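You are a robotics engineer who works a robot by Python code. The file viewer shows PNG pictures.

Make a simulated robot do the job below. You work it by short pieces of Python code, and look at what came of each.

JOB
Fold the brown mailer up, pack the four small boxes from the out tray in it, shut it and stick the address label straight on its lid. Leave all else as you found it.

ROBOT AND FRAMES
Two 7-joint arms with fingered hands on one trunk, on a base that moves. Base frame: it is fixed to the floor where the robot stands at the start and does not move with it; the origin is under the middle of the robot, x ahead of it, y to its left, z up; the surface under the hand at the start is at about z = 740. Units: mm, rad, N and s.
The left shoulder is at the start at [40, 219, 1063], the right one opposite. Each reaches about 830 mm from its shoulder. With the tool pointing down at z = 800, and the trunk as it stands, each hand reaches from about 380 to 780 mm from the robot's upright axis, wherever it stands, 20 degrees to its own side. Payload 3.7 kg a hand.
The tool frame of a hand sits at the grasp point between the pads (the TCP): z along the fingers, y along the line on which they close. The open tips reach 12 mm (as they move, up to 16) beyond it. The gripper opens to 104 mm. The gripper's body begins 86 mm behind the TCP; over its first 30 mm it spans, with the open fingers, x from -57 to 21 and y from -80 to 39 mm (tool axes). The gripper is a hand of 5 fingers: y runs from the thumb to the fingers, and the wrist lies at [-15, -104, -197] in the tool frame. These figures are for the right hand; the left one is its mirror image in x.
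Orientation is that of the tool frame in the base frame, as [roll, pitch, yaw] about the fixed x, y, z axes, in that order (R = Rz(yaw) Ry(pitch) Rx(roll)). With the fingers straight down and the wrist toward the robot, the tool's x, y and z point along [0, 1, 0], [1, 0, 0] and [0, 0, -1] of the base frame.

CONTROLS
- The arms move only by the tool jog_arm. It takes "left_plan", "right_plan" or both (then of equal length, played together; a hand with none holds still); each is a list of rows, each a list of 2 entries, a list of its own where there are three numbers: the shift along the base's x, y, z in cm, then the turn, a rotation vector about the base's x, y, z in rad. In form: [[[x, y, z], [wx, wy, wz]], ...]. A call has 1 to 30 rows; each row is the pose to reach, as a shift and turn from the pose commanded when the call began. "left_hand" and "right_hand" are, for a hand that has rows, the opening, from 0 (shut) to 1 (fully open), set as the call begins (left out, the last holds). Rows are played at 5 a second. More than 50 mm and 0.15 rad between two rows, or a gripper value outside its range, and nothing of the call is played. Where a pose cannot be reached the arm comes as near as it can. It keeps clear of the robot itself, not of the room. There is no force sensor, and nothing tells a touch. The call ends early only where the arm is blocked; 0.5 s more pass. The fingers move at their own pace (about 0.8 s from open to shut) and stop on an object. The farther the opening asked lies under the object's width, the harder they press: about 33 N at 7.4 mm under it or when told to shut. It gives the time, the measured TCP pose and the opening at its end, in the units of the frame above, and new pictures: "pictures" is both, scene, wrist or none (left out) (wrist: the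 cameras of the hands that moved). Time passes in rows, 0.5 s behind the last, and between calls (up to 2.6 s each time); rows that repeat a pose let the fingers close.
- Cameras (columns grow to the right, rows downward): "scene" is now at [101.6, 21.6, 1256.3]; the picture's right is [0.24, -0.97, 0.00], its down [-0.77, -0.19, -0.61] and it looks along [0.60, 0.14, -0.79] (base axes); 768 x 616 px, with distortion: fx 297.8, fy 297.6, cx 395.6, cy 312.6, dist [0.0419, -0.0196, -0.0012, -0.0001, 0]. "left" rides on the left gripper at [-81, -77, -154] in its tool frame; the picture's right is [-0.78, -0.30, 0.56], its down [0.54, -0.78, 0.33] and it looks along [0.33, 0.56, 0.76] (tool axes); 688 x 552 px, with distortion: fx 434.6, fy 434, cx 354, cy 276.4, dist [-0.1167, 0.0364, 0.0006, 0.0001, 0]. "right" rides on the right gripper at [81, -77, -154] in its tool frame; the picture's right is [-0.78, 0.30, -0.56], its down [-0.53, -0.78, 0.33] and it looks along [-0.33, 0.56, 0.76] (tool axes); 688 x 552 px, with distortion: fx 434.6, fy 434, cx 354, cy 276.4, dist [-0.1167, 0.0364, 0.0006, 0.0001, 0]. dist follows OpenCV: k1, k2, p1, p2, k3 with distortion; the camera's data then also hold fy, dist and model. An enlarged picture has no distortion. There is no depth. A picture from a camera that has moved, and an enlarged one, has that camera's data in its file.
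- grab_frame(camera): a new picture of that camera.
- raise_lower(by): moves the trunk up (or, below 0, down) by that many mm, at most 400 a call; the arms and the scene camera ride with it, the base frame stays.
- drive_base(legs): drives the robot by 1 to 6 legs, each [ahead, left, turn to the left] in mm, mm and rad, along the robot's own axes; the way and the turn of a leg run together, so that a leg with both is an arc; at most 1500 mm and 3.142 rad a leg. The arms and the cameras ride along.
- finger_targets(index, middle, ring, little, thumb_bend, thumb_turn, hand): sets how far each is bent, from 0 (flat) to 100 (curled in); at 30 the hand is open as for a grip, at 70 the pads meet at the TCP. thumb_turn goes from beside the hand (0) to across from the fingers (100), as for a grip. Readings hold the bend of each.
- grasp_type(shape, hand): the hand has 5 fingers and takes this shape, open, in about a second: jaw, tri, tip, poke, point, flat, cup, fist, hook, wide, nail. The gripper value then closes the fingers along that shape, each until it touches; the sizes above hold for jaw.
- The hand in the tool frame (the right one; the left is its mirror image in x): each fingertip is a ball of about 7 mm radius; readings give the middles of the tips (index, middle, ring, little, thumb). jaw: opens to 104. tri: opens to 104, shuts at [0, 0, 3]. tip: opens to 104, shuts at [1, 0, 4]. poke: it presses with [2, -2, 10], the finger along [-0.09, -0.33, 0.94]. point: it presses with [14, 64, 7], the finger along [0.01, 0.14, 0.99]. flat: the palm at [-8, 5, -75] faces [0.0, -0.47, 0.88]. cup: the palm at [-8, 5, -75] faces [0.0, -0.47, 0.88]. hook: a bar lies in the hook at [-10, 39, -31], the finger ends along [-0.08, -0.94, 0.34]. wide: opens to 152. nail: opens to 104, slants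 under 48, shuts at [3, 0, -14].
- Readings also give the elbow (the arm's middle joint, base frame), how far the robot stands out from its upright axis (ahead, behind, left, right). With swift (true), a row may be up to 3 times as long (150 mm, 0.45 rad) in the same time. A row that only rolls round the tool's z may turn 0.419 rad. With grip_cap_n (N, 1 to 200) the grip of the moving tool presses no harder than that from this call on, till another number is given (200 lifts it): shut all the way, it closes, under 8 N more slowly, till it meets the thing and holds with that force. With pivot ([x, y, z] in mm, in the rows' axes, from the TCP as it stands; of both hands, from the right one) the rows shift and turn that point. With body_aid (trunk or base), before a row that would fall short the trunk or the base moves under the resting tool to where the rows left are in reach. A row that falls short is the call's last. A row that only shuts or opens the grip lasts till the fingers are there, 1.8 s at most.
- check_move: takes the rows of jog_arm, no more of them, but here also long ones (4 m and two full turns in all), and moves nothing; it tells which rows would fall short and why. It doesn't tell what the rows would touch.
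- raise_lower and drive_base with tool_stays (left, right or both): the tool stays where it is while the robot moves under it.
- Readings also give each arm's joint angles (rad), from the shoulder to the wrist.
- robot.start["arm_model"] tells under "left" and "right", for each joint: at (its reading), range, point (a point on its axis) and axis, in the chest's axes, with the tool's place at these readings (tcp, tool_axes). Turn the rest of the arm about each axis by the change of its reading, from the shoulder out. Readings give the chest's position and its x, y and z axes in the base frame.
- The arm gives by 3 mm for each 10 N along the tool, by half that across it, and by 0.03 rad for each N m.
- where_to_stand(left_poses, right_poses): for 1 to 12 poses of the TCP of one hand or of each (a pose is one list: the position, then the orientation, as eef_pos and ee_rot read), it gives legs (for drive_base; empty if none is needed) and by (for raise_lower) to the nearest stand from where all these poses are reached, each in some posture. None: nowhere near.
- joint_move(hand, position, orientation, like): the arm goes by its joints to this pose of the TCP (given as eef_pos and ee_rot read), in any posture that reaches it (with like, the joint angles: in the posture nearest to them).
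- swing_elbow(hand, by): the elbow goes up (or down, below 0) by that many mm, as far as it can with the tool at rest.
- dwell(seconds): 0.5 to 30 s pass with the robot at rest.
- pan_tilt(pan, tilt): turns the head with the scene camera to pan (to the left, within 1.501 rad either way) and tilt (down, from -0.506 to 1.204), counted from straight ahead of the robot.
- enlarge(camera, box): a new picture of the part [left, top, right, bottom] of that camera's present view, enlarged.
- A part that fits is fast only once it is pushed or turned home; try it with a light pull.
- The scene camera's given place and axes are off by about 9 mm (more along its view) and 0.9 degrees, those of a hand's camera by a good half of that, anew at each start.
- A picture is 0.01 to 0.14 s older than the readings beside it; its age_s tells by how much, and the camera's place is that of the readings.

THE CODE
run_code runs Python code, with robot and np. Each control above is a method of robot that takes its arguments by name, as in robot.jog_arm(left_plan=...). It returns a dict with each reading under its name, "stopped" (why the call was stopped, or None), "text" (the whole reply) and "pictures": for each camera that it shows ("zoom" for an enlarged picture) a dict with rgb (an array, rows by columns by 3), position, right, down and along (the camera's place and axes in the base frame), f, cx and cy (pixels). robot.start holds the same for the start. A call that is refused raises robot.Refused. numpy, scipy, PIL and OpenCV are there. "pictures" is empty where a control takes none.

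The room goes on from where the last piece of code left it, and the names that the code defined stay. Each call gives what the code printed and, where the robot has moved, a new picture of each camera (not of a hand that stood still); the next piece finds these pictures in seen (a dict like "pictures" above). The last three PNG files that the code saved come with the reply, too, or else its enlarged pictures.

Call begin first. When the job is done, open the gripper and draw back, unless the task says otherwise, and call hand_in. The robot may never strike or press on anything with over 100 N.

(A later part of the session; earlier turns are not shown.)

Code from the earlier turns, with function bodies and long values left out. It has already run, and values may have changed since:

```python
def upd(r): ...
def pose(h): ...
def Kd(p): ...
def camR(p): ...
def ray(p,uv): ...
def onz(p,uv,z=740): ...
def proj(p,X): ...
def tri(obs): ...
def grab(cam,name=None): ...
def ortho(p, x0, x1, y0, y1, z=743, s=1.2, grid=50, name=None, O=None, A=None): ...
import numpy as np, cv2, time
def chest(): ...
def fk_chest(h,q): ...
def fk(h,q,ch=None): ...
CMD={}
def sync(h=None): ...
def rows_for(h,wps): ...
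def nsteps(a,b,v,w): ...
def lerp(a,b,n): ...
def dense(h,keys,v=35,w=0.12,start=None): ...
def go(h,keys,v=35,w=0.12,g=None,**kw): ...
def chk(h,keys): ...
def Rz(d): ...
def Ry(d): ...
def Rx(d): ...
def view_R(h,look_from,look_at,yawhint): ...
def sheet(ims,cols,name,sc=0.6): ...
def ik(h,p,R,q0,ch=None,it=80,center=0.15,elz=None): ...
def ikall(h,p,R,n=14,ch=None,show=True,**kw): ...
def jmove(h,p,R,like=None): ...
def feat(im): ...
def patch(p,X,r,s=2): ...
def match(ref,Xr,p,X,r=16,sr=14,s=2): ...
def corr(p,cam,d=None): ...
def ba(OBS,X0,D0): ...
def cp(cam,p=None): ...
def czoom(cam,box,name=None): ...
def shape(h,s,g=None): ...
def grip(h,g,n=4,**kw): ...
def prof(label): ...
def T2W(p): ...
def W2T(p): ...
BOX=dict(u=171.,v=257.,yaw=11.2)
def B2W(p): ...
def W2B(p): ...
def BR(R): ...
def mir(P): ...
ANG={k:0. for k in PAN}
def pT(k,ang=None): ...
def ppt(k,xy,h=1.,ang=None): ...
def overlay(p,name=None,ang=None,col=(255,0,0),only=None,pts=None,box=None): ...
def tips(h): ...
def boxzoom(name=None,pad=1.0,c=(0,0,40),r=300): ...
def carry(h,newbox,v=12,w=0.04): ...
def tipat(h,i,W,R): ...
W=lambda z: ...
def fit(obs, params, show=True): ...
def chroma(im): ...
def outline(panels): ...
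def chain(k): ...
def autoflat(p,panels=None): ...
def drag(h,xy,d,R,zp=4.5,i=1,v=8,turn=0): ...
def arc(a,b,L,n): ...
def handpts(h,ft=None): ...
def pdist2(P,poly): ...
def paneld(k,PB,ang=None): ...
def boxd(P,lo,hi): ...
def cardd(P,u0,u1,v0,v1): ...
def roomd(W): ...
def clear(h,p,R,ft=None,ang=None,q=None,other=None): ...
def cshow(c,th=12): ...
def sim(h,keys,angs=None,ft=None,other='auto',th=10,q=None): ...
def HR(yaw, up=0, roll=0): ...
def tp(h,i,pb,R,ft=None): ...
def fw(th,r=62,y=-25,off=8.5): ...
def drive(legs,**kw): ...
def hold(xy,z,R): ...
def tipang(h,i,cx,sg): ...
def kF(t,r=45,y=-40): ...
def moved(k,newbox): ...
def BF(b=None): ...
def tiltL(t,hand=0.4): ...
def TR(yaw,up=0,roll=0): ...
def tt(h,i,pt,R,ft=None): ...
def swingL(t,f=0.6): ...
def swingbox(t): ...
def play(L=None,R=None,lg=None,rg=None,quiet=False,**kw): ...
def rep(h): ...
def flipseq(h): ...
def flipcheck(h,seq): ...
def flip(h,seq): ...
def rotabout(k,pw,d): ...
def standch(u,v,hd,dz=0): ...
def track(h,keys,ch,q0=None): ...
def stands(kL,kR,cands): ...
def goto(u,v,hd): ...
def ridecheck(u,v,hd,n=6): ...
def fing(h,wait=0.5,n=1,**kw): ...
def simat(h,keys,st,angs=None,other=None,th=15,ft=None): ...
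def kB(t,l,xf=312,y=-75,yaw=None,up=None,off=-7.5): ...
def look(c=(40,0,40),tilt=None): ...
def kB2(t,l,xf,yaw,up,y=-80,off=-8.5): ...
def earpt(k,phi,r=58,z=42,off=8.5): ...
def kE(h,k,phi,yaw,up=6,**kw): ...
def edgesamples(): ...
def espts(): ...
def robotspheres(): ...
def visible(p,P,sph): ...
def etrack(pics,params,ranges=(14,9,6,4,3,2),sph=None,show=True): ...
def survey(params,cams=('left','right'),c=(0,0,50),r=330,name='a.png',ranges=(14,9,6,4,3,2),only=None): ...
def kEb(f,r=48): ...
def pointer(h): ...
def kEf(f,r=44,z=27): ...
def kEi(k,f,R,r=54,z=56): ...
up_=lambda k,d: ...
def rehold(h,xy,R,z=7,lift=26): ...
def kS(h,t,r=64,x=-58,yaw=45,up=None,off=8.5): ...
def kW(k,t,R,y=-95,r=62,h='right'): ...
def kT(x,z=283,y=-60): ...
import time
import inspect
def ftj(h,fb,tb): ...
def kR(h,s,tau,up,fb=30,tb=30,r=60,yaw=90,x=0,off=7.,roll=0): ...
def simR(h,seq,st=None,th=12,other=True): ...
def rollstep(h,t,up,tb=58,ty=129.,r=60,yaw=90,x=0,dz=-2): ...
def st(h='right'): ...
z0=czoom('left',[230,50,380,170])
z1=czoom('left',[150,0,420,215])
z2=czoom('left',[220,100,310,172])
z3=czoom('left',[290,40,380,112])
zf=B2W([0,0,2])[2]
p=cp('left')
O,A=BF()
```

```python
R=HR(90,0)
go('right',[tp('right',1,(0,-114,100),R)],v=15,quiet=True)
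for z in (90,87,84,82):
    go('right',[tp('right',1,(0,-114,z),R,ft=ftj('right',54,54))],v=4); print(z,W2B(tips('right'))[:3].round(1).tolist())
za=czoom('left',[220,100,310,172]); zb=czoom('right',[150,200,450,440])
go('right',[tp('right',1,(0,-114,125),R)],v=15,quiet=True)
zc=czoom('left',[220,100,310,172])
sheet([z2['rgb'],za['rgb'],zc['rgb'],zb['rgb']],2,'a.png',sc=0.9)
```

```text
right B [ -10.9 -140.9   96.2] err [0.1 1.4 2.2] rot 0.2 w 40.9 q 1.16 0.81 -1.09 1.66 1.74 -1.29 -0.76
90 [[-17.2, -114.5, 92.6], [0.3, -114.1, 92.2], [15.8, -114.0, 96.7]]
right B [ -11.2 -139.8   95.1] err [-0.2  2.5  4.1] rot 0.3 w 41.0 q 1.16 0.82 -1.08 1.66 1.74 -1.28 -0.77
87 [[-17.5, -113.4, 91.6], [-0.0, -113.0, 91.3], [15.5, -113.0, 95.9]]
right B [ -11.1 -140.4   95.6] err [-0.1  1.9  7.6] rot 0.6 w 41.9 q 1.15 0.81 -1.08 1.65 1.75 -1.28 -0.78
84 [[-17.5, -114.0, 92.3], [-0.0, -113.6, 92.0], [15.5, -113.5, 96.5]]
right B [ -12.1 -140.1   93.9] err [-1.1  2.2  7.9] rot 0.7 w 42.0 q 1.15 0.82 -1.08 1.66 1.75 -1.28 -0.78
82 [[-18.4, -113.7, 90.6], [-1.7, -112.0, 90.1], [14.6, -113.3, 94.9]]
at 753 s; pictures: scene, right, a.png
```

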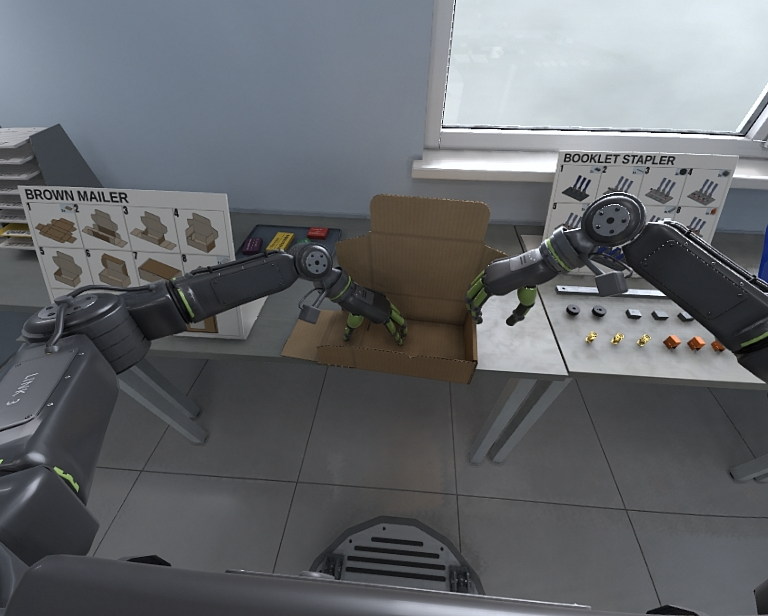

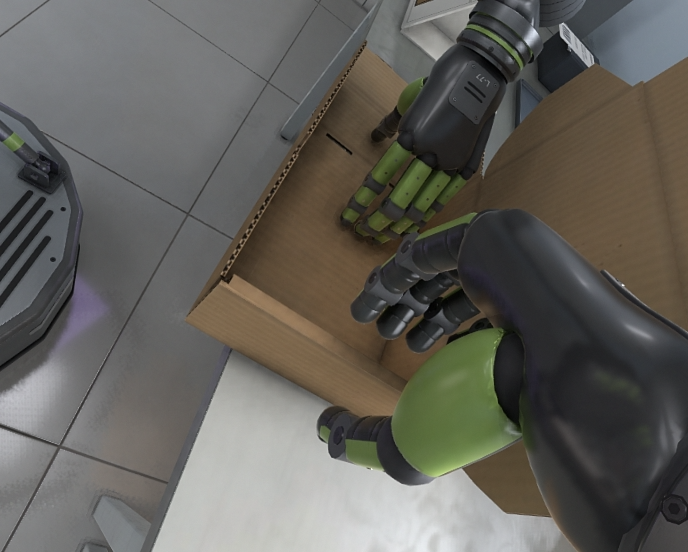

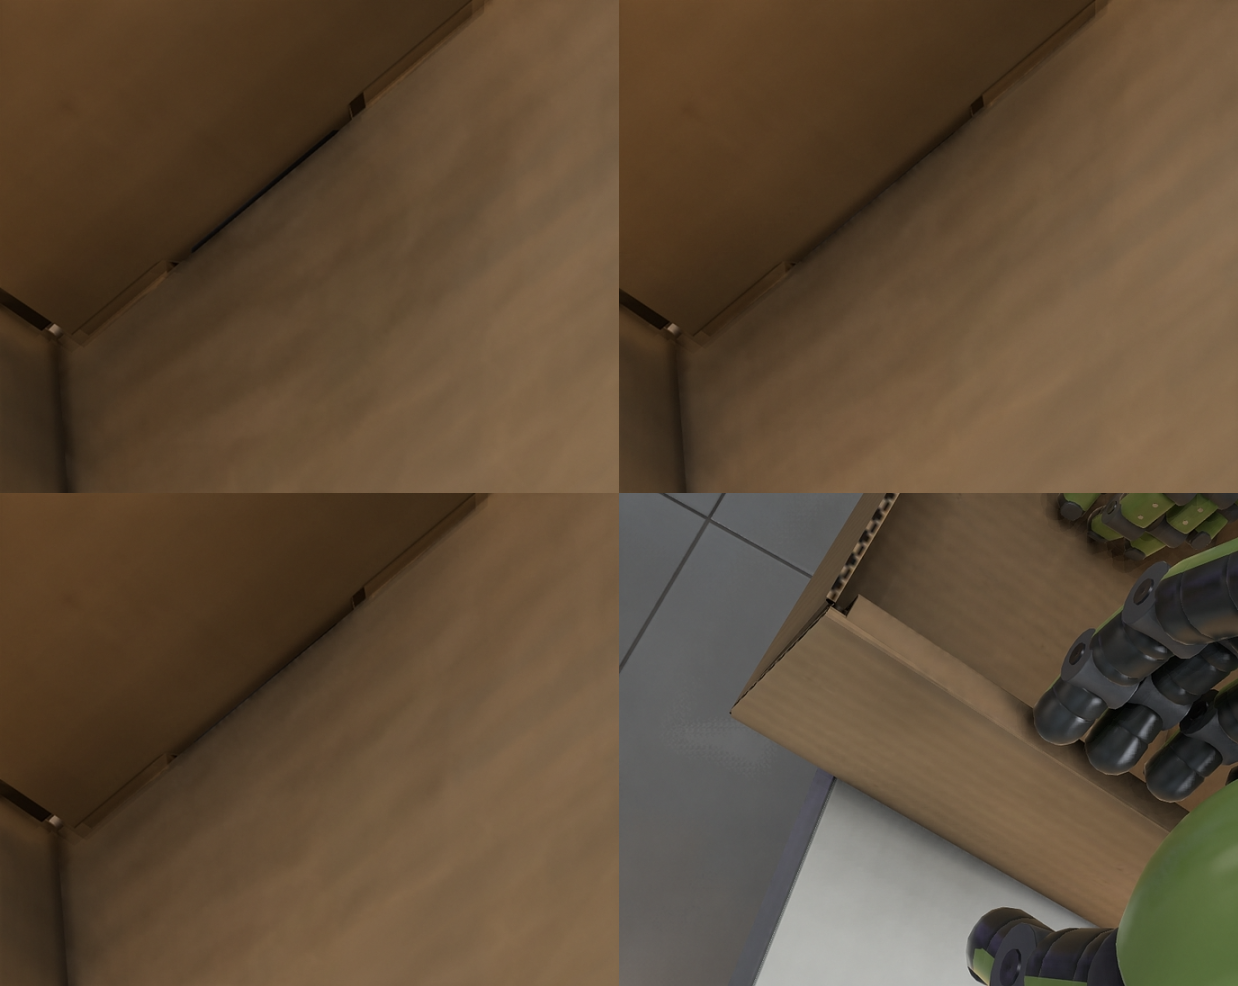

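```python
import dis,io
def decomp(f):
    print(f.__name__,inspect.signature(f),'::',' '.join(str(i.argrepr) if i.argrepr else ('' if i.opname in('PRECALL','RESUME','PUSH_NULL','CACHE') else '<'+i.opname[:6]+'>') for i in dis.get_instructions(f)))
for f in (earpt,kE,kEb,kEf,kEi,kS,kW,kT,hold,rehold,carry,moved,pointer,fing,grip,shape,look,drive,simat): decomp(f)
ANG.update(SR=90,TR=90,IR=90,eFR=90,eBR=90)
```

```text
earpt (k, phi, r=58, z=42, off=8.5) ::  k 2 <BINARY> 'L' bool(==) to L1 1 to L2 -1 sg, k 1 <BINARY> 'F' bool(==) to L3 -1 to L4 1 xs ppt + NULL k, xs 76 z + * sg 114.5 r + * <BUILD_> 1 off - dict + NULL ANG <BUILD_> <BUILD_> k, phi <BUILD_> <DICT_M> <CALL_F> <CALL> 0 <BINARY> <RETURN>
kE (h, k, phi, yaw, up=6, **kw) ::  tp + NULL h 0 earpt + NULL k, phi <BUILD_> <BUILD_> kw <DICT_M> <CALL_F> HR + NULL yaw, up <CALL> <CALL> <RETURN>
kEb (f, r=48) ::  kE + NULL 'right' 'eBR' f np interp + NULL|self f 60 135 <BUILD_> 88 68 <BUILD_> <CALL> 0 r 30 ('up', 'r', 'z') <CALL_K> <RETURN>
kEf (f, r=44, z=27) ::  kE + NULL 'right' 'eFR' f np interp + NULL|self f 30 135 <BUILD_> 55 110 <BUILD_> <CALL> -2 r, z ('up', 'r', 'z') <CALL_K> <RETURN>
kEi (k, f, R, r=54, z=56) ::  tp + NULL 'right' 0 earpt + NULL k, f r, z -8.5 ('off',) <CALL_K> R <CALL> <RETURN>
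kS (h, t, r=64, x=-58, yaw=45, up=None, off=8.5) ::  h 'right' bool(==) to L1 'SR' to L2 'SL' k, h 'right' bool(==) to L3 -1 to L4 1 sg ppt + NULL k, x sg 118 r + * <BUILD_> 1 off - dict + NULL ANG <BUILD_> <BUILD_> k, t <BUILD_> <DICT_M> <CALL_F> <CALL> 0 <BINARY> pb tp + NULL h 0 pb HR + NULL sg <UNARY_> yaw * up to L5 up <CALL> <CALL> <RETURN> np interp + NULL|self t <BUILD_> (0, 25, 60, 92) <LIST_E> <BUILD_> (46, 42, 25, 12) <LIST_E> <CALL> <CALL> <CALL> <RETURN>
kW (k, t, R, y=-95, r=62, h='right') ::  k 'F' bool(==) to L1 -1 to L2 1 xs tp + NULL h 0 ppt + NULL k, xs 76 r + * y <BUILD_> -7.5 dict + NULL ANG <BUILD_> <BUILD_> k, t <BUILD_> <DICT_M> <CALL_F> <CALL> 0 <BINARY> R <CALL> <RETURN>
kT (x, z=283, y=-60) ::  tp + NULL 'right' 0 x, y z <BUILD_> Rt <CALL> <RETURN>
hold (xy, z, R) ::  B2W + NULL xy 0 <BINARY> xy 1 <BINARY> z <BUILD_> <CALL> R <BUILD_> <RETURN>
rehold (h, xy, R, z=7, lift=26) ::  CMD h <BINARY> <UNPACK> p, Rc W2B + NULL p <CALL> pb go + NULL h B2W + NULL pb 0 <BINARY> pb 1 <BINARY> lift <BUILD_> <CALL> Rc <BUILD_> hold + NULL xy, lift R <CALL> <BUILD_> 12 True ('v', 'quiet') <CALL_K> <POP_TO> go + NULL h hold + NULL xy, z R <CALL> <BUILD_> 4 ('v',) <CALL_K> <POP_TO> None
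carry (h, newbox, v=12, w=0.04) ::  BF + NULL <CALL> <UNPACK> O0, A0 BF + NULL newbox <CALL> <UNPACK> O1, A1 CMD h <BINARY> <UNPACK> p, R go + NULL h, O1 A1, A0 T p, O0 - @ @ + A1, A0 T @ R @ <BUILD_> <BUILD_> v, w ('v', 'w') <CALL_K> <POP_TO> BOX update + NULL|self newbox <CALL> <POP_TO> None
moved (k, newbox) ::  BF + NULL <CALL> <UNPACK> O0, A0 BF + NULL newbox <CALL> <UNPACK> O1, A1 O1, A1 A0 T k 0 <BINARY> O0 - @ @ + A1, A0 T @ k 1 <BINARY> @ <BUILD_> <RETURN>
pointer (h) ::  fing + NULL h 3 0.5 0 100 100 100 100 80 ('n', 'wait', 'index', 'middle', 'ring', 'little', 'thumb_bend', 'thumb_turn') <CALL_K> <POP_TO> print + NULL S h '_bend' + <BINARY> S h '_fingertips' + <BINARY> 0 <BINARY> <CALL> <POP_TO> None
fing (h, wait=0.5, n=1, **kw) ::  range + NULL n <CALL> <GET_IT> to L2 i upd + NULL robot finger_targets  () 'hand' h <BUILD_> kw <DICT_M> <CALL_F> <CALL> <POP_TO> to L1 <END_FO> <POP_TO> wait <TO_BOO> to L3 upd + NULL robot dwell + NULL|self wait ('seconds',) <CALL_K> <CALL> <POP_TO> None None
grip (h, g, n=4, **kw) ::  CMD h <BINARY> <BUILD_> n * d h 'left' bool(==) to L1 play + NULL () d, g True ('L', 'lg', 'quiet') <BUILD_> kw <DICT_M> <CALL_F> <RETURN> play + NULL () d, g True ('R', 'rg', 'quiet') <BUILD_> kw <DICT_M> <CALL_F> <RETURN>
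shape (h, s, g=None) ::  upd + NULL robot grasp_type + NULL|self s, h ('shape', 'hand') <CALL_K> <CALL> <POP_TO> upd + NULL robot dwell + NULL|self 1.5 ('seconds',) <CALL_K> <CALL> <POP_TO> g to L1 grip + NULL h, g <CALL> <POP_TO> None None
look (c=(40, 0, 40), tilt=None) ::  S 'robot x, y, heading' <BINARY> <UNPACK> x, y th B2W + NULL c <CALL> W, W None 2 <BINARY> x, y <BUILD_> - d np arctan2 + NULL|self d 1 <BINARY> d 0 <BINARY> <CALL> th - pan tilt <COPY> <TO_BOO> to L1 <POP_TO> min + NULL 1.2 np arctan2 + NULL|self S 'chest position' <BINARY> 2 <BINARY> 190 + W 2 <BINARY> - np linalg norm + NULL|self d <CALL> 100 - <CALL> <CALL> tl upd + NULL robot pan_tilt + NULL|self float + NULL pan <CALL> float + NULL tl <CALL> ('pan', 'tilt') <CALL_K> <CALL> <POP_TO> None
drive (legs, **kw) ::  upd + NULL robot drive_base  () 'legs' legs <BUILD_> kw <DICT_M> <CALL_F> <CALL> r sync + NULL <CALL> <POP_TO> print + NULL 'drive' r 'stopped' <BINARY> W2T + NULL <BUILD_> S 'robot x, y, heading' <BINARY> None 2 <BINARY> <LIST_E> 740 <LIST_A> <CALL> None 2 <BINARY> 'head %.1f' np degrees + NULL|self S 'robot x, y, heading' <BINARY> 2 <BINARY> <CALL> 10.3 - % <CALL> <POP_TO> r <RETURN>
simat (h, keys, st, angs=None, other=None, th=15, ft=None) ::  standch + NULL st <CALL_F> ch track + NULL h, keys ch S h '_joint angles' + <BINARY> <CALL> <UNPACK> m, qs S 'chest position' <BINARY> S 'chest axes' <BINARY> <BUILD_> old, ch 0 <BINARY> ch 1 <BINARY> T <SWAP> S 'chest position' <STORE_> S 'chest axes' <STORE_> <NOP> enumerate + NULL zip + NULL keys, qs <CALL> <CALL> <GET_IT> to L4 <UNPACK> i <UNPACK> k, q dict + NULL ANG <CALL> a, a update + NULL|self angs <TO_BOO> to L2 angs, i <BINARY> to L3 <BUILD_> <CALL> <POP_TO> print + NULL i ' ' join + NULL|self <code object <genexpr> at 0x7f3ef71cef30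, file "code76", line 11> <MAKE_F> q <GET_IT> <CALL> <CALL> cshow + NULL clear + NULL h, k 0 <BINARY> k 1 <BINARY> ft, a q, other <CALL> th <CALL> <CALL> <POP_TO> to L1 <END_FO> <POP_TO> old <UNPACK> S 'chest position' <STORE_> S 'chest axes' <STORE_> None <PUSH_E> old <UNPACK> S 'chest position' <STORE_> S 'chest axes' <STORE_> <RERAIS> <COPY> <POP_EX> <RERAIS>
at 753 s; pictures: none, as the robot has not moved
```

```python
src='''
PF={'right':np.array([[12.1,96,-24.5],[-8.6,-6.9,-56.9],[-24.1,-10.5,-63],[-36,-9,-67],[19.3,35.2,-33.7]])}
PF['left']=PF['right']*[-1,1,1]
def kEL(k,f,yaw,up,r,z,off=8.5,ft=None):
    return tp('left',0,earpt(k,f,r,z,off),HR(-yaw,up),ft)
def kEbL(f,r=48,z=30,ft=None): return kEL('eBL',f,np.interp(f,[60,135],[88,68]),0,r,z,ft=ft)
def kEfL(f,r=44,z=27,ft=None): return kEL('eFL',f,np.interp(f,[30,135],[55,110]),-2,r,z,ft=ft)
'''
exec(src); open('lib9.py','a').write(src)
old=dict(BOX); NB=dict(u=62.,v=180.,yaw=12.,z=0,pitch=0,roll=0); BOX.update(NB)
try:
    ft=PF['left']
    kb=[kEbL(f,ft=ft) for f in (-15,30,80,130)]; kf=[kEfL(f,ft=ft) for f in (-15,30,80,130)]
    kr=[kR('left',*a)[0] for a in [(42,0,48,30,50),(90,0,48,30,50),(90,90,24,30,55),(90,180,0,76,55)]]
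    kh=[hold((8,-35),7,HR(85,-1))]
    C=[(u,v,hd) for u in (-460,-400,-350) for v in (60,160,260,340) for hd in (-20,-5,10)]
    t0=time.time()
    res={}
    for c in C:
        ch=standch(*c); res[c]=[round(float(track(h,k,ch)[0]),2) for h,k in (('right',kh),('left',kb),('left',kf),('left',kr))]
    for c in sorted(res,key=lambda c:-min(res[c]))[:8]: print(c,res[c])
    print(time.time()-t0)
finally: BOX.update(old)
```

```text
(-460, 340, 10) [0.65, 0.54, 0.31, 0.43]
(-460, 260, 10) [0.72, 0.49, 0.25, 0.57]
(-460, 160, 10) [0.77, 0.23, 0.29, 0.36]
(-400, 60, 10) [0.79, 0.43, 0.28, 0.17]
(-400, 60, -5) [0.41, 0.62, 0.16, 0.19]
(-350, 60, 10) [0.86, 0.59, 0.16, 0.21]
(-460, 60, -5) [0.21, 0.36, 0.3, 0.14]
(-460, 160, -5) [0.51, 0.67, 0.12, 0.39]
11.327788829803467
at 753 s; pictures: none, as the robot has not moved
```

```python
survey(['u','v','yaw'],cams=('right',),name=None)
R=HR(90,0)
go('right',[(B2W([-10,-114,112]),R),(B2W([-10,-114,36]),R)],v=15)
play(R=[CMD['right']]*8,rg=0.0,grip_cap_n=18); st()
p,RL=CMD['left']; A=BF()[1]
keys=[(p+[0,0,30],RL),(p+A@np.array([-20,10,110.]),RL),(p+A@np.array([-110,90,150.]),HR(-60,0))]
sim('left',keys)
go('left',keys,v=25)
print(chk('right',[moved(CMD['right'],NB)])[:200])
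```

```text
{'u': 46.6, 'v': 314.9, 'yaw': -4.7}
right B [ -10.3 -113.5   38.4] err [-0.3  0.5  2.4] rot 0.2 w 41.4 q 1.08 0.74 -1.14 1.62 1.66 -1.19 -0.78
right B [  -9.2 -113.    38.4] err [0.8 1.  2.4] rot 0.3 w 4.2 q 1.08 0.74 -1.14 1.61 1.66 -1.19 -0.78
[70.0, 70.0, 70.0, 70.0, 66.0, 100.0] w 4.2 [[-15.3, -105.6, 34.8], [1.8, -105.3, 34.2], [17.8, -104.4, 38.4], [-9.2, -124.8, 34.7]] tcp [  -9.2 -113.    38.4]
0 e0 m0.90 
1 e0 m0.74 
2 e0 m0.38 
left B [-115.4  184.3  158.7] err [0.1 1.3 1.7] rot 0.4 w 103.7 q 1.51 1.19 -1.38 2.14 1.74 -1.05 -0.19
every row is in reach
right fingertips at the last pose, as now bent (base frame): [[434.0, -316.0, 774.0], [451.0, -309.0, 775.0], [466.0, -303.0, 779.0], [481.0, -298.0, 790.0], [448.0, -331.0, 775.
at 761 s; pictures: scene, right, left, 935_zoom.png
```

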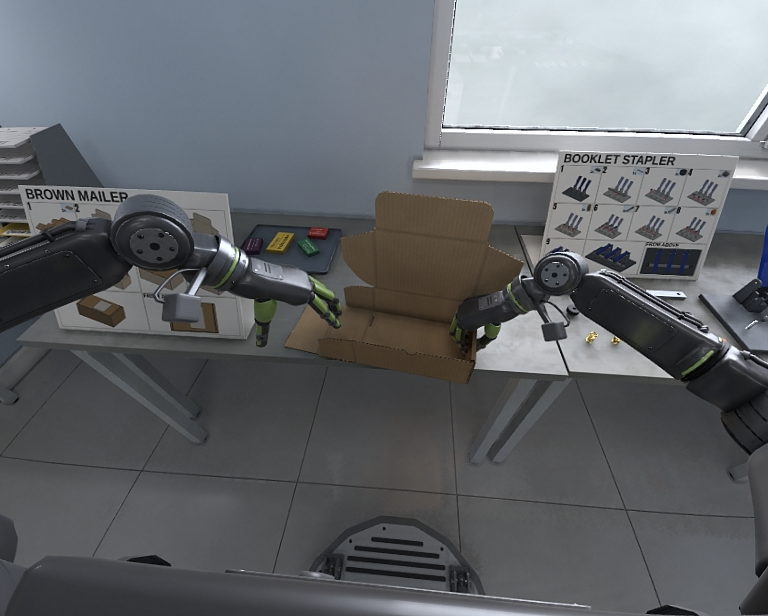

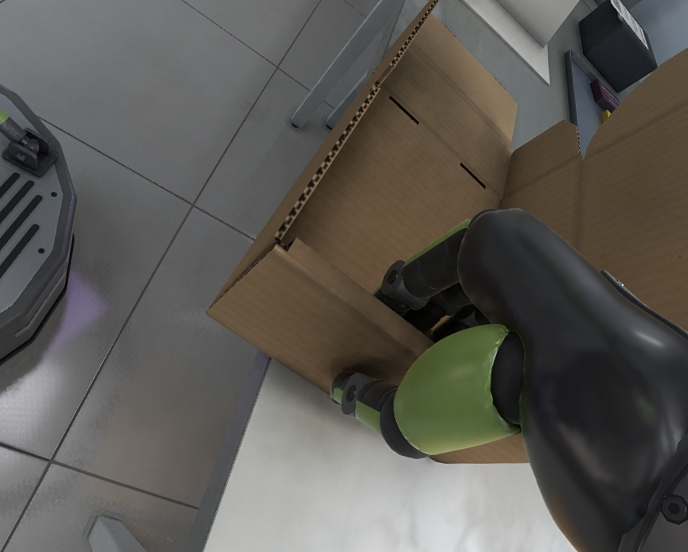

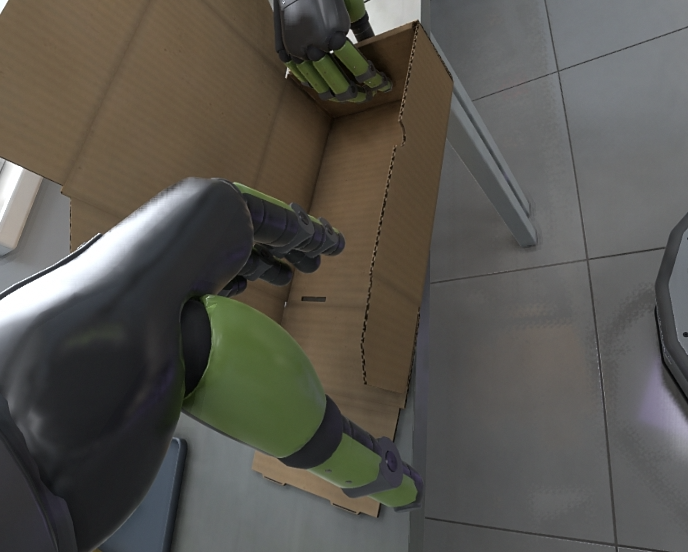

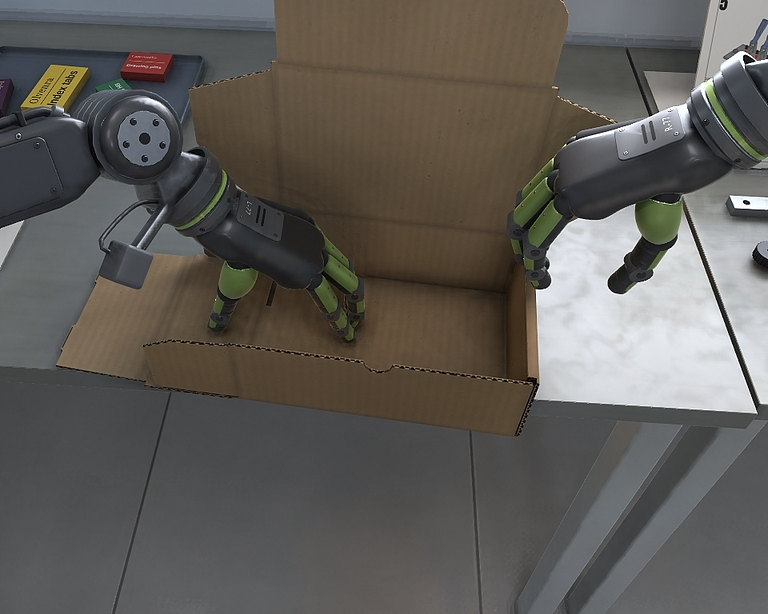

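```python
carry('right',NB,v=12,w=0.03)
play(R=[CMD['right']]*6,rg=0.3,grip_cap_n=200)
look()
pics=survey(['u','v','yaw','F','B','lid'],cams=('left','right'))
```

```text
right B [  49.3 -243.7   38.9] err [-0.6  1.5  2.9] rot 0.4 w 4.1 q 1.16 0.72 -1.08 1.06 1.85 -1.56 -1.53
right B [ -10.2 -112.7   38.8] err [-0.2  1.3  2.8] rot 0.5 w 31.7 q 1.16 0.72 -1.08 1.06 1.85 -1.56 -1.53
{'u': 71.6, 'v': 180.4, 'yaw': 7.2, 'F': 89.6, 'B': 88.3, 'lid': 0.7}
at 768 s; pictures: scene, right, a.png
```

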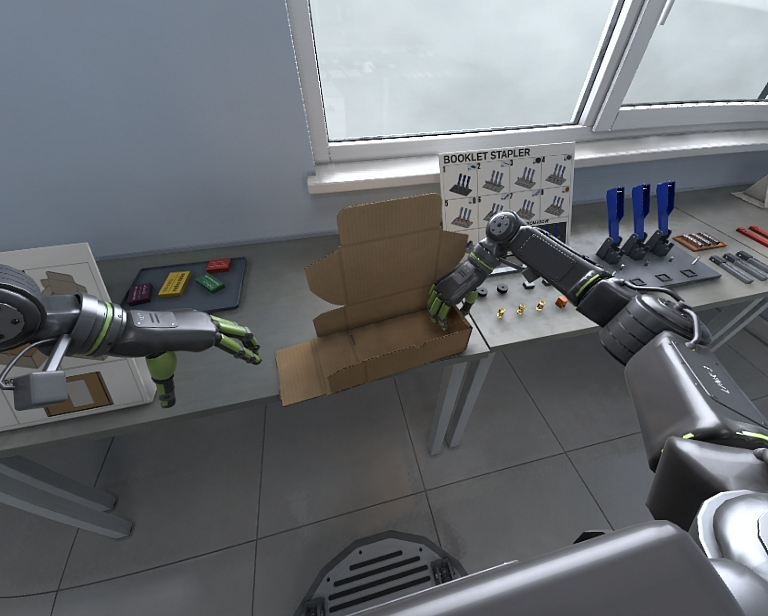

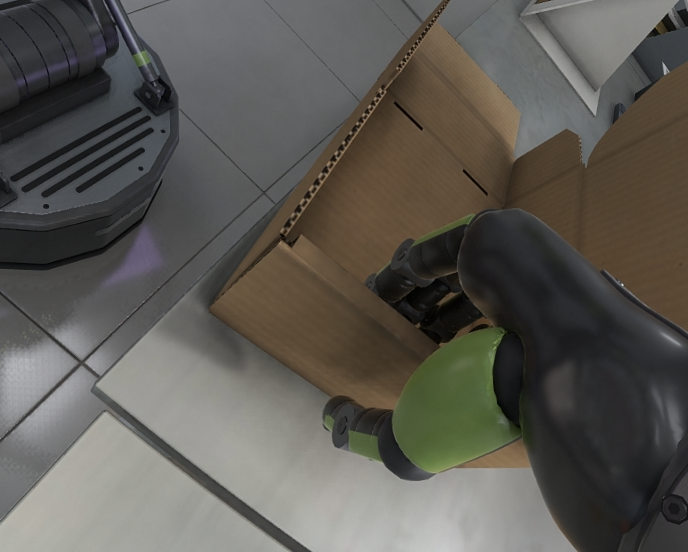

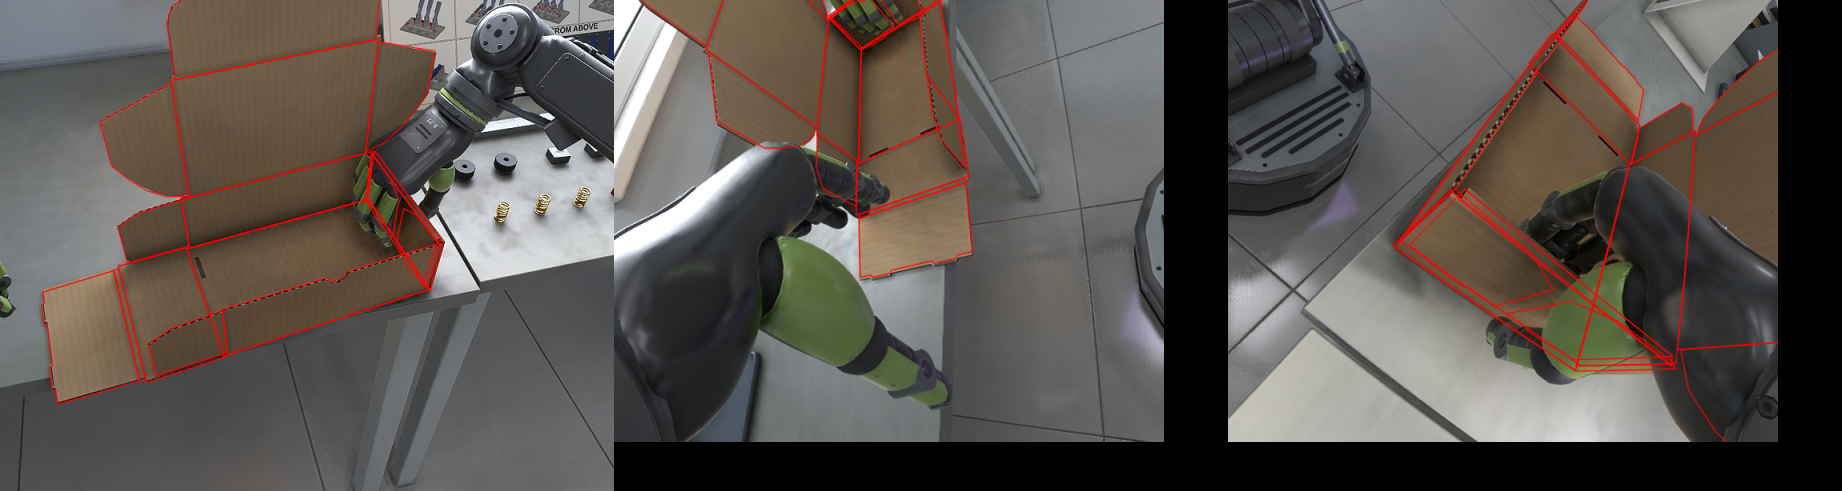

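```python
go('right',[(B2W([-10,-114.5,36]),HR(90,0))],v=8,quiet=True)
play(R=[CMD['right']]*8,rg=0.0,grip_cap_n=14,quiet=True)
carry('right',dict(u=52.,v=182.,yaw=10.,z=0,pitch=0,roll=0),v=6,w=0.02)
play(R=[CMD['right']]*6,rg=0.35,grip_cap_n=200,quiet=True)
survey(['u','v','yaw','F','B','lid'],cams=('left','right'),name=None)
p,R=CMD['right']
go('right',[(p+[0,0,75],R)],v=20,quiet=True)
RRh=HR(85,-1)
go('right',[hold((0,-35),108,RRh)],v=20,g=1.0,quiet=True)
keys=[hold((0,-35),z,RRh) for z in (60,26,7)]
sim('right',keys,th=15)
go('right',keys[:2],v=15)
pics=survey(['u','v','yaw','F','B','lid'],cams=('left','right'))
```

```text
right B [ -23.8 -111.2   36.5] err [-0.2 -0.4  0.5] rot 0.4 w 1.6 q 1.12 0.78 -1.06 1.18 1.85 -1.52 -1.44
{'u': 64.7, 'v': 182.4, 'yaw': 5.7, 'F': 87.9, 'B': 91.1, 'lid': -6.0}
0 e0 m0.65 TR:8(thumb) IR:8(thumb) eFR:11(thumb) eBR:13(thumb) SR:14(thumb)
1 e0 m0.69 IR:8(thumb) base:11(middle) eFR:11(thumb) table:13(middle) eBR:13(thumb) TR:13(thumb) SR:14(thumb)
2 e0 m0.70 base:-8(middle) table:-6(middle) IR:8(thumb) eFR:11(thumb) eBR:13(thumb) SR:14(thumb)
right B [ -0.3 -33.6  28.9] err [-0.3  1.4  2.9] rot 0.3 w 97.8 q 1.12 0.70 -1.12 1.33 1.76 -1.32 -1.12
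{'u': 66.6, 'v': 180.9, 'yaw': 2.6, 'F': 89.2, 'B': 88.7, 'lid': -0.5}
at 779 s; pictures: scene, right, a.png
```

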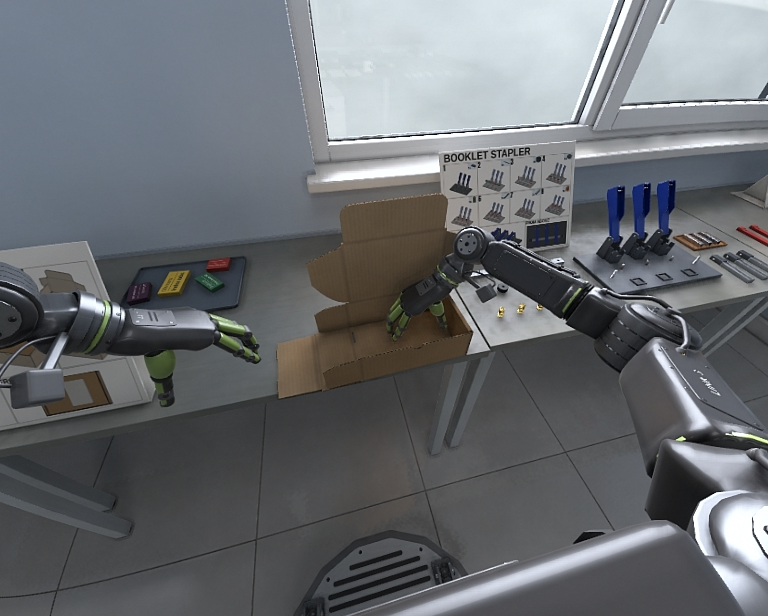

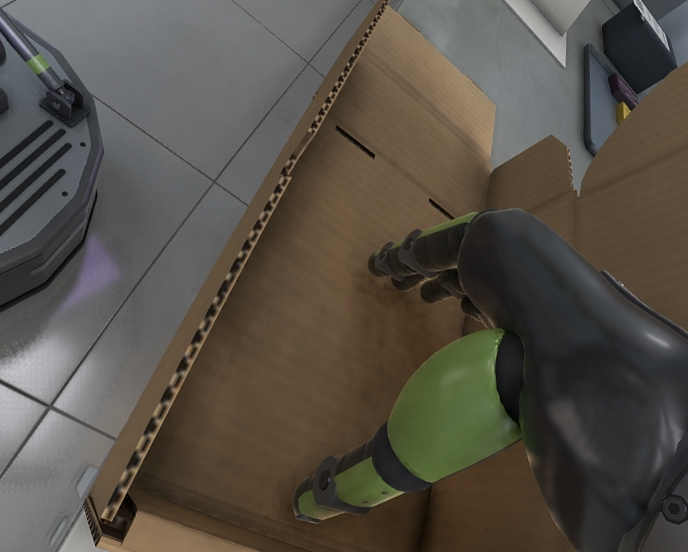

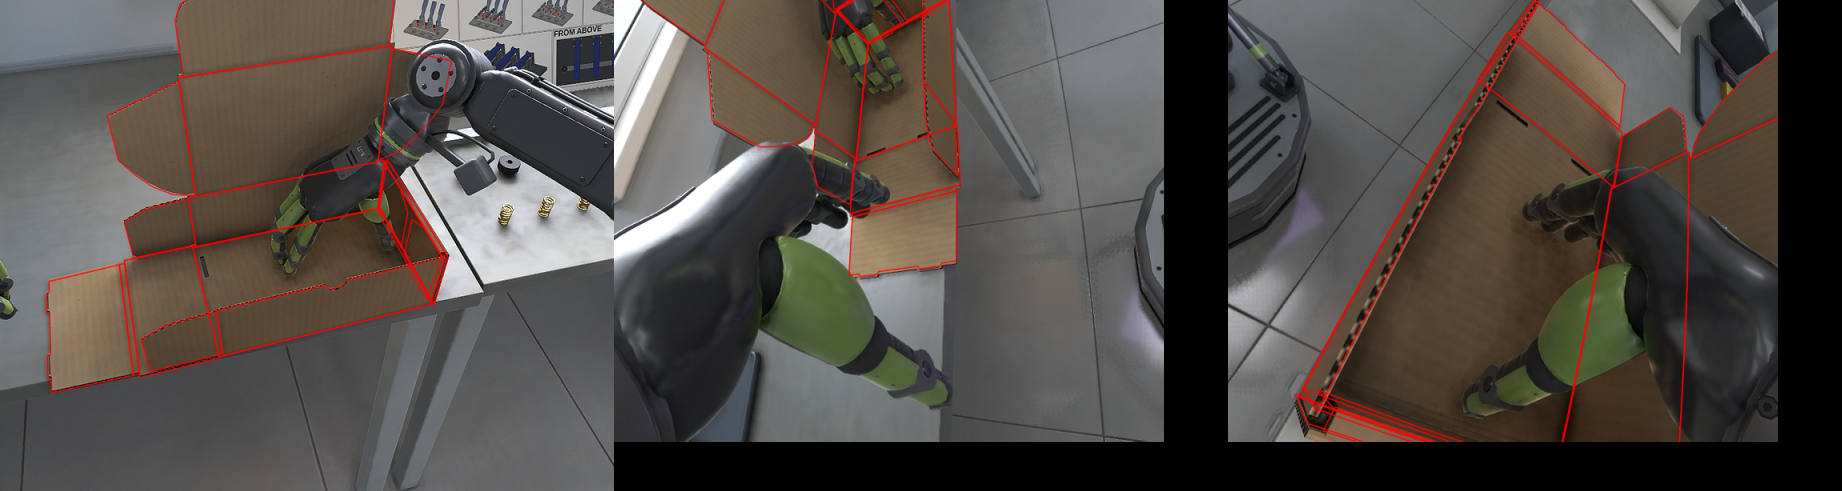

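```python
RRh=HR(85,-1)
go('right',[hold((10,-30),24,RRh)],v=10,quiet=True)
go('right',[hold((10,-30),9,RRh)],v=4)
b0=dict(BOX)
k=moved(CMD['right'],dict(b0,u=b0['u']-28,yaw=b0['yaw']+12))
go('right',[k],v=3,w=0.02)
BOX.update(u=b0['u']-15,yaw=b0['yaw']+6)
pics=survey(['u','v','yaw'],cams=('left','right'),ranges=(22,14,9,6,4,3,2))
print(W2B(tips('right')).round(1))
```

```text
right B [ 10.3 -28.2  14.1] err [0.3 1.8 5.1] rot 0.8 w 97.7 q 1.10 0.68 -1.13 1.28 1.75 -1.26 -1.11
right B [-10.3 -23.5  14.5] err [1.6 2.5 5.5] rot 1.0 w 97.5 q 1.10 0.68 -1.13 1.29 1.79 -1.36 -1.27
{'u': 67.1, 'v': 180.9, 'yaw': 2.6}
[[-23.8  31.5  10.9]
 [ -6.3  36.1  10.3]
 [  9.6  39.8  14.3]
 [ 24.4  34.7  31.9]
 [ -3.9 -82.4  12.4]]
at 786 s; pictures: scene, right, a.png
```

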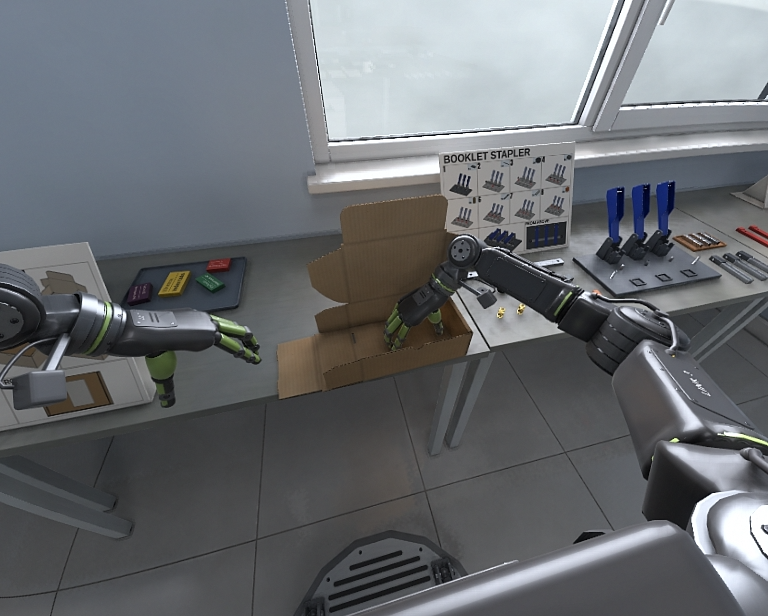

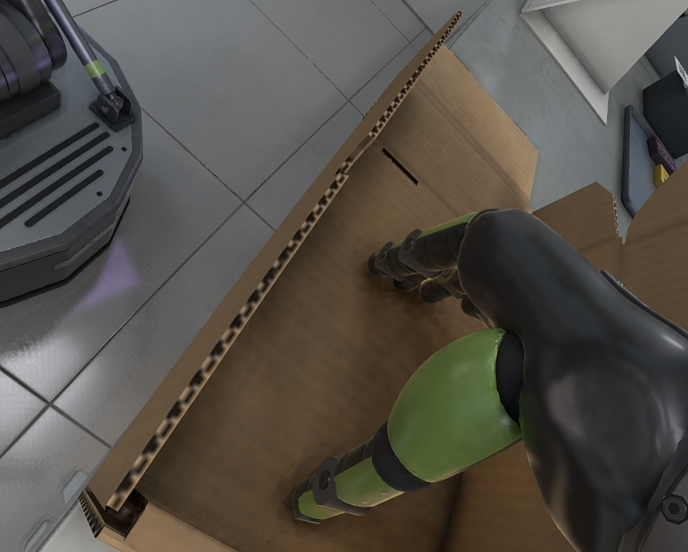

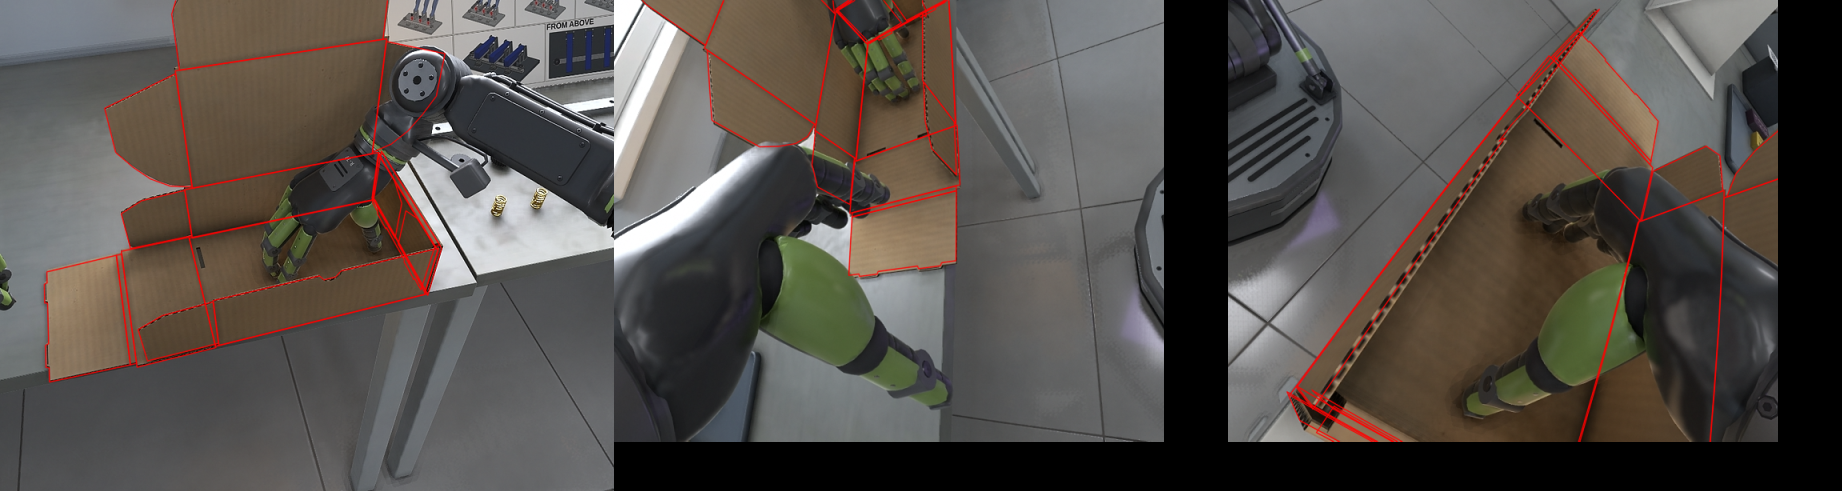

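```python
p,R=CMD['right']
go('right',[(p+[0,0,25],R),hold((-5,-30),112,HR(85,-1)),hold((-40,-110),125,HR(80,-1))],v=20)
Rp=HR(0,-3,-0)
grip('left',0.45,n=4)
keys=[(B2W([-100,120,150]),HR(-30,0)),(B2W([-76,45,120]),Rp),(B2W([-76,45,55]),Rp)]
sim('left',keys,th=20)
print(chk('left',keys)[:300])
```

```text
right B [ -40.3 -109.3  127.1] err [-0.3  0.7  2.1] rot 0.3 w 97.7 q 1.22 0.99 -1.05 1.55 1.88 -1.41 -0.95
0 e0 m0.42 
1 e0 m0.40 
2 e0 m0.39 
every row is in reach
left fingertips at the last pose, as now bent (base frame): [[361.0, -181.0, 791.0], [357.0, -165.0, 791.0], [354.0, -148.0, 793.0], [353.0, -133.0, 806.0], [300.0, -189.0, 795.0]]
at 792 s; pictures: scene, right, left
```

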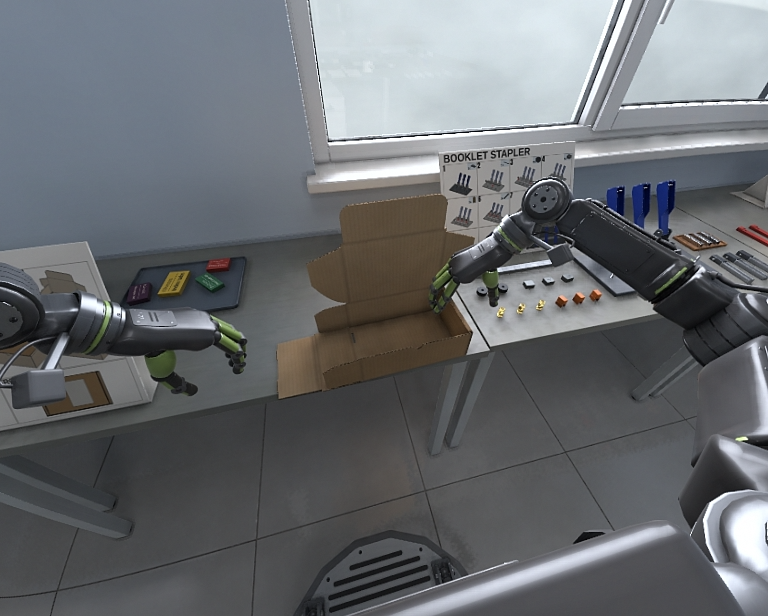

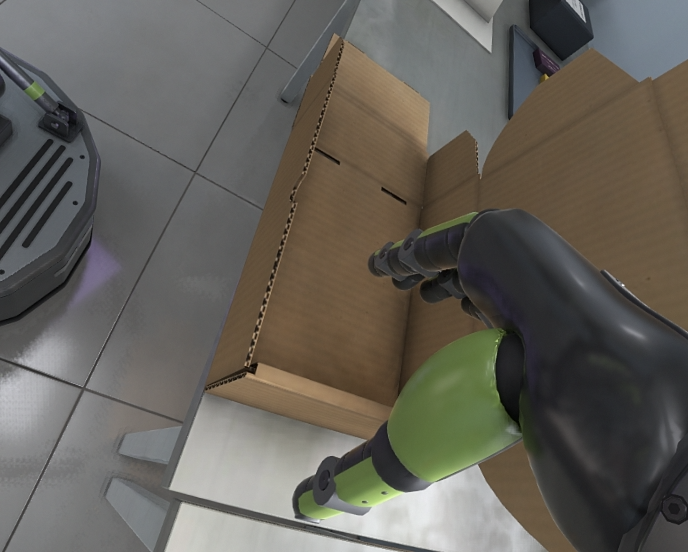

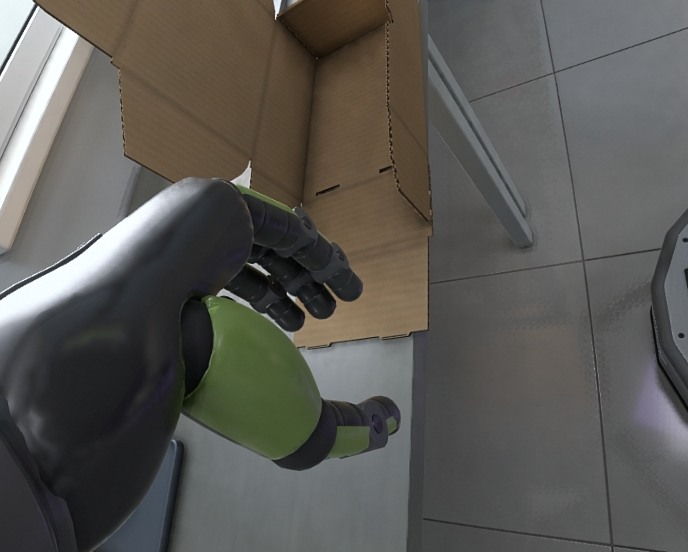

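```python
Rp=HR(0,0)
keys=[(B2W([-100,120,150]),HR(-30,0)),(B2W([-76,40,120]),Rp),(B2W([-76,40,38]),Rp)]
go('left',keys,v=25,w=0.1)
play(L=[CMD['left']]*9,lg=0.0,grip_cap_n=14,quiet=True); st('left')
survey(['u','v','yaw','F'],cams=('left','right'),name=None)
carry('left',dict(u=50.,v=182.,yaw=8.,z=0,pitch=0,roll=0),v=3,w=0.015)
play(L=[CMD['left']]*6,lg=0.35,grip_cap_n=200,quiet=True)
pics=survey(['u','v','yaw','F','B','lid'],cams=('left','right'))
```

```text
left B [-75.5  40.5  39.7] err [0.5 0.5 1.7] rot 0.2 w 45.6 q 1.43 -0.02 -1.71 1.67 0.78 -1.59 1.80
[70.0, 71.0, 71.0, 72.0, 69.0, 100.0] w 0.1 [[-70.7, 34.4, 34.3], [-70.6, 51.6, 36.2], [-72.4, 69.0, 39.5], [-83.7, 39.4, 36.4]] tcp [-75.4  40.7  39.5]
{'u': 67.7, 'v': 186.2, 'yaw': 6.7, 'F': 89.9}
left B [-93.3  35.9  38.8] err [-0.1 -0.4  0.8] rot 0.4 w 0.1 q 1.31 -0.04 -1.62 1.69 0.68 -1.72 1.78
{'u': 50.7, 'v': 182.7, 'yaw': 8.8, 'F': 89.6, 'B': 88.8, 'lid': 0.4}
at 808 s; pictures: scene, left, a.png
```

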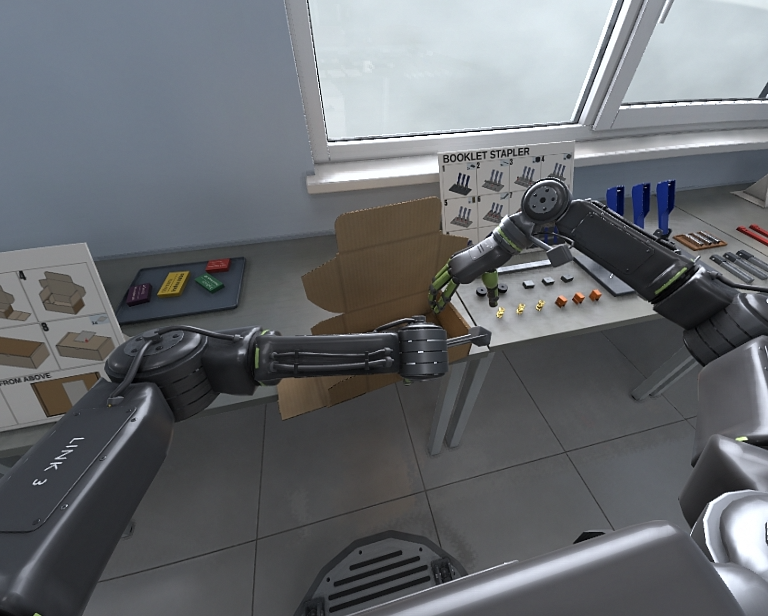

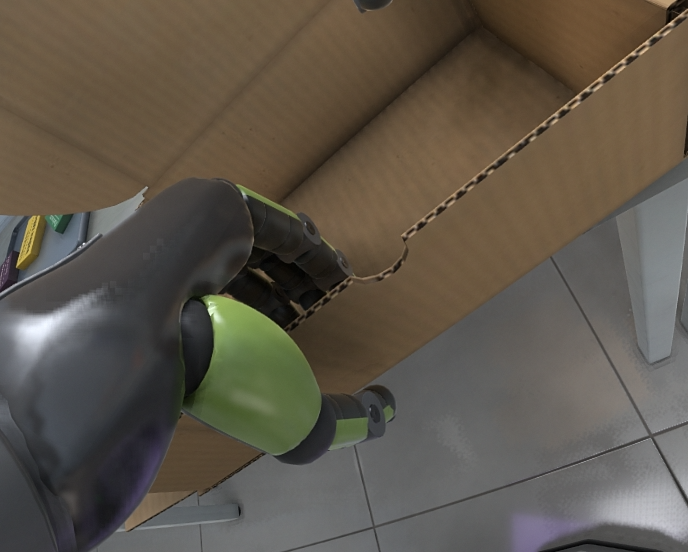

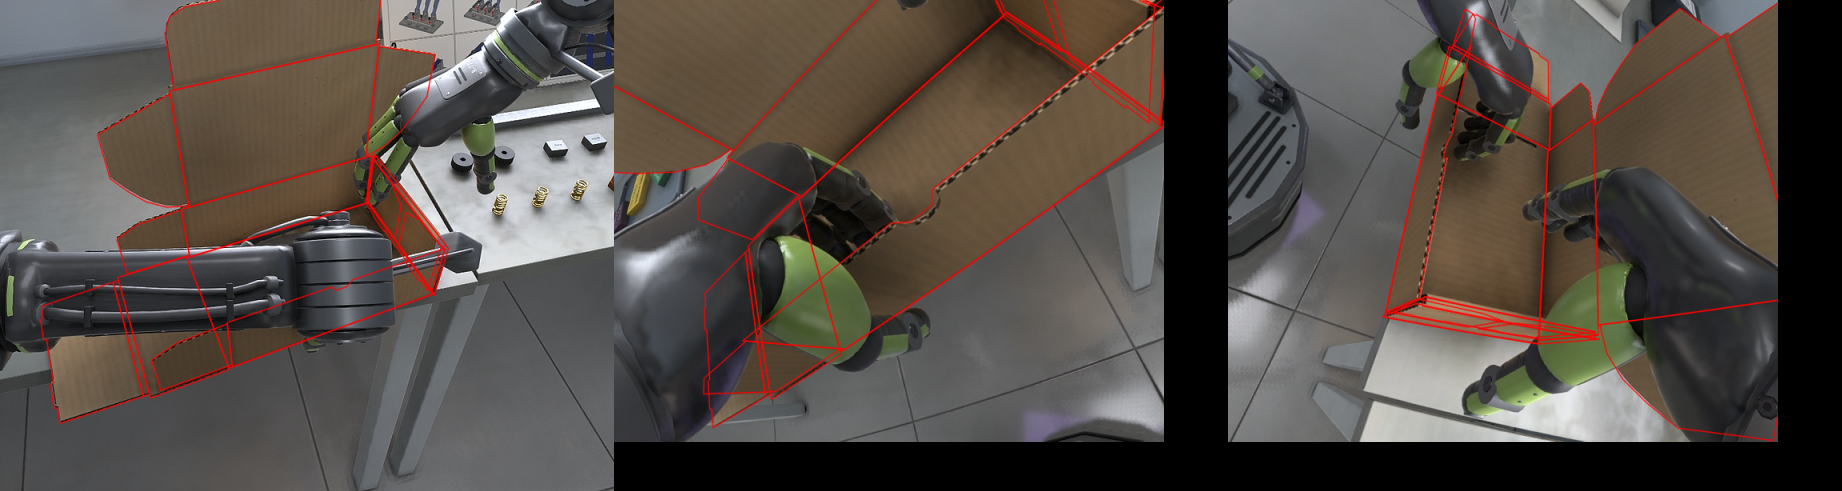

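```python
p,R=CMD['left']
go('left',[(p+[0,0,85],R),(B2W([-130,150,160]),HR(-35,0)),(B2W([-150,260,150]),HR(-60,0))],v=25,w=0.1)
RRh=HR(85,-1)
keys=[hold((-10,-30),115,RRh),hold((6,-30),112,RRh),hold((6,-30),26,RRh)]
go('right',keys,v=20,quiet=True)
go('right',[hold((6,-30),6,RRh)],v=4)
pointer('left')
pics=survey(['u','v','yaw','F','B','lid','eFL','eBL','SL'],cams=('left','right'))
print(W2B(tips('right')).round(1))
```

```text
NOT RUN: left hand would fall short: row 15 (row 15: joint 4 at its end (1 is at the shoulder); short by 24.0 mm and 0.087 rad; the last pose is in reach with the trunk moved by -50.0 mm; with body_aid the robot looks for a place from which the rows are in reach)
Traceback (most recent call last):
  File "code135", line 2, in <module>
    go('left',[(p+[0,0,85],R),(B2W([-130,150,160]),HR(-35,0)),(B2W([-150,260,150]),HR(-60,0))],v=25,w=0.1)
    ~~^^^^^^^^^^^^^^^^^^^^^^^^^^^^^^^^^^^^^^^^^^^^^^^^^^^^^^^^^^^^^^^^^^^^^^^^^^^^^^^^^^^^^^^^^^^^^^^^^^^^
RuntimeError: would fall short
at 810 s; pictures: scene
```

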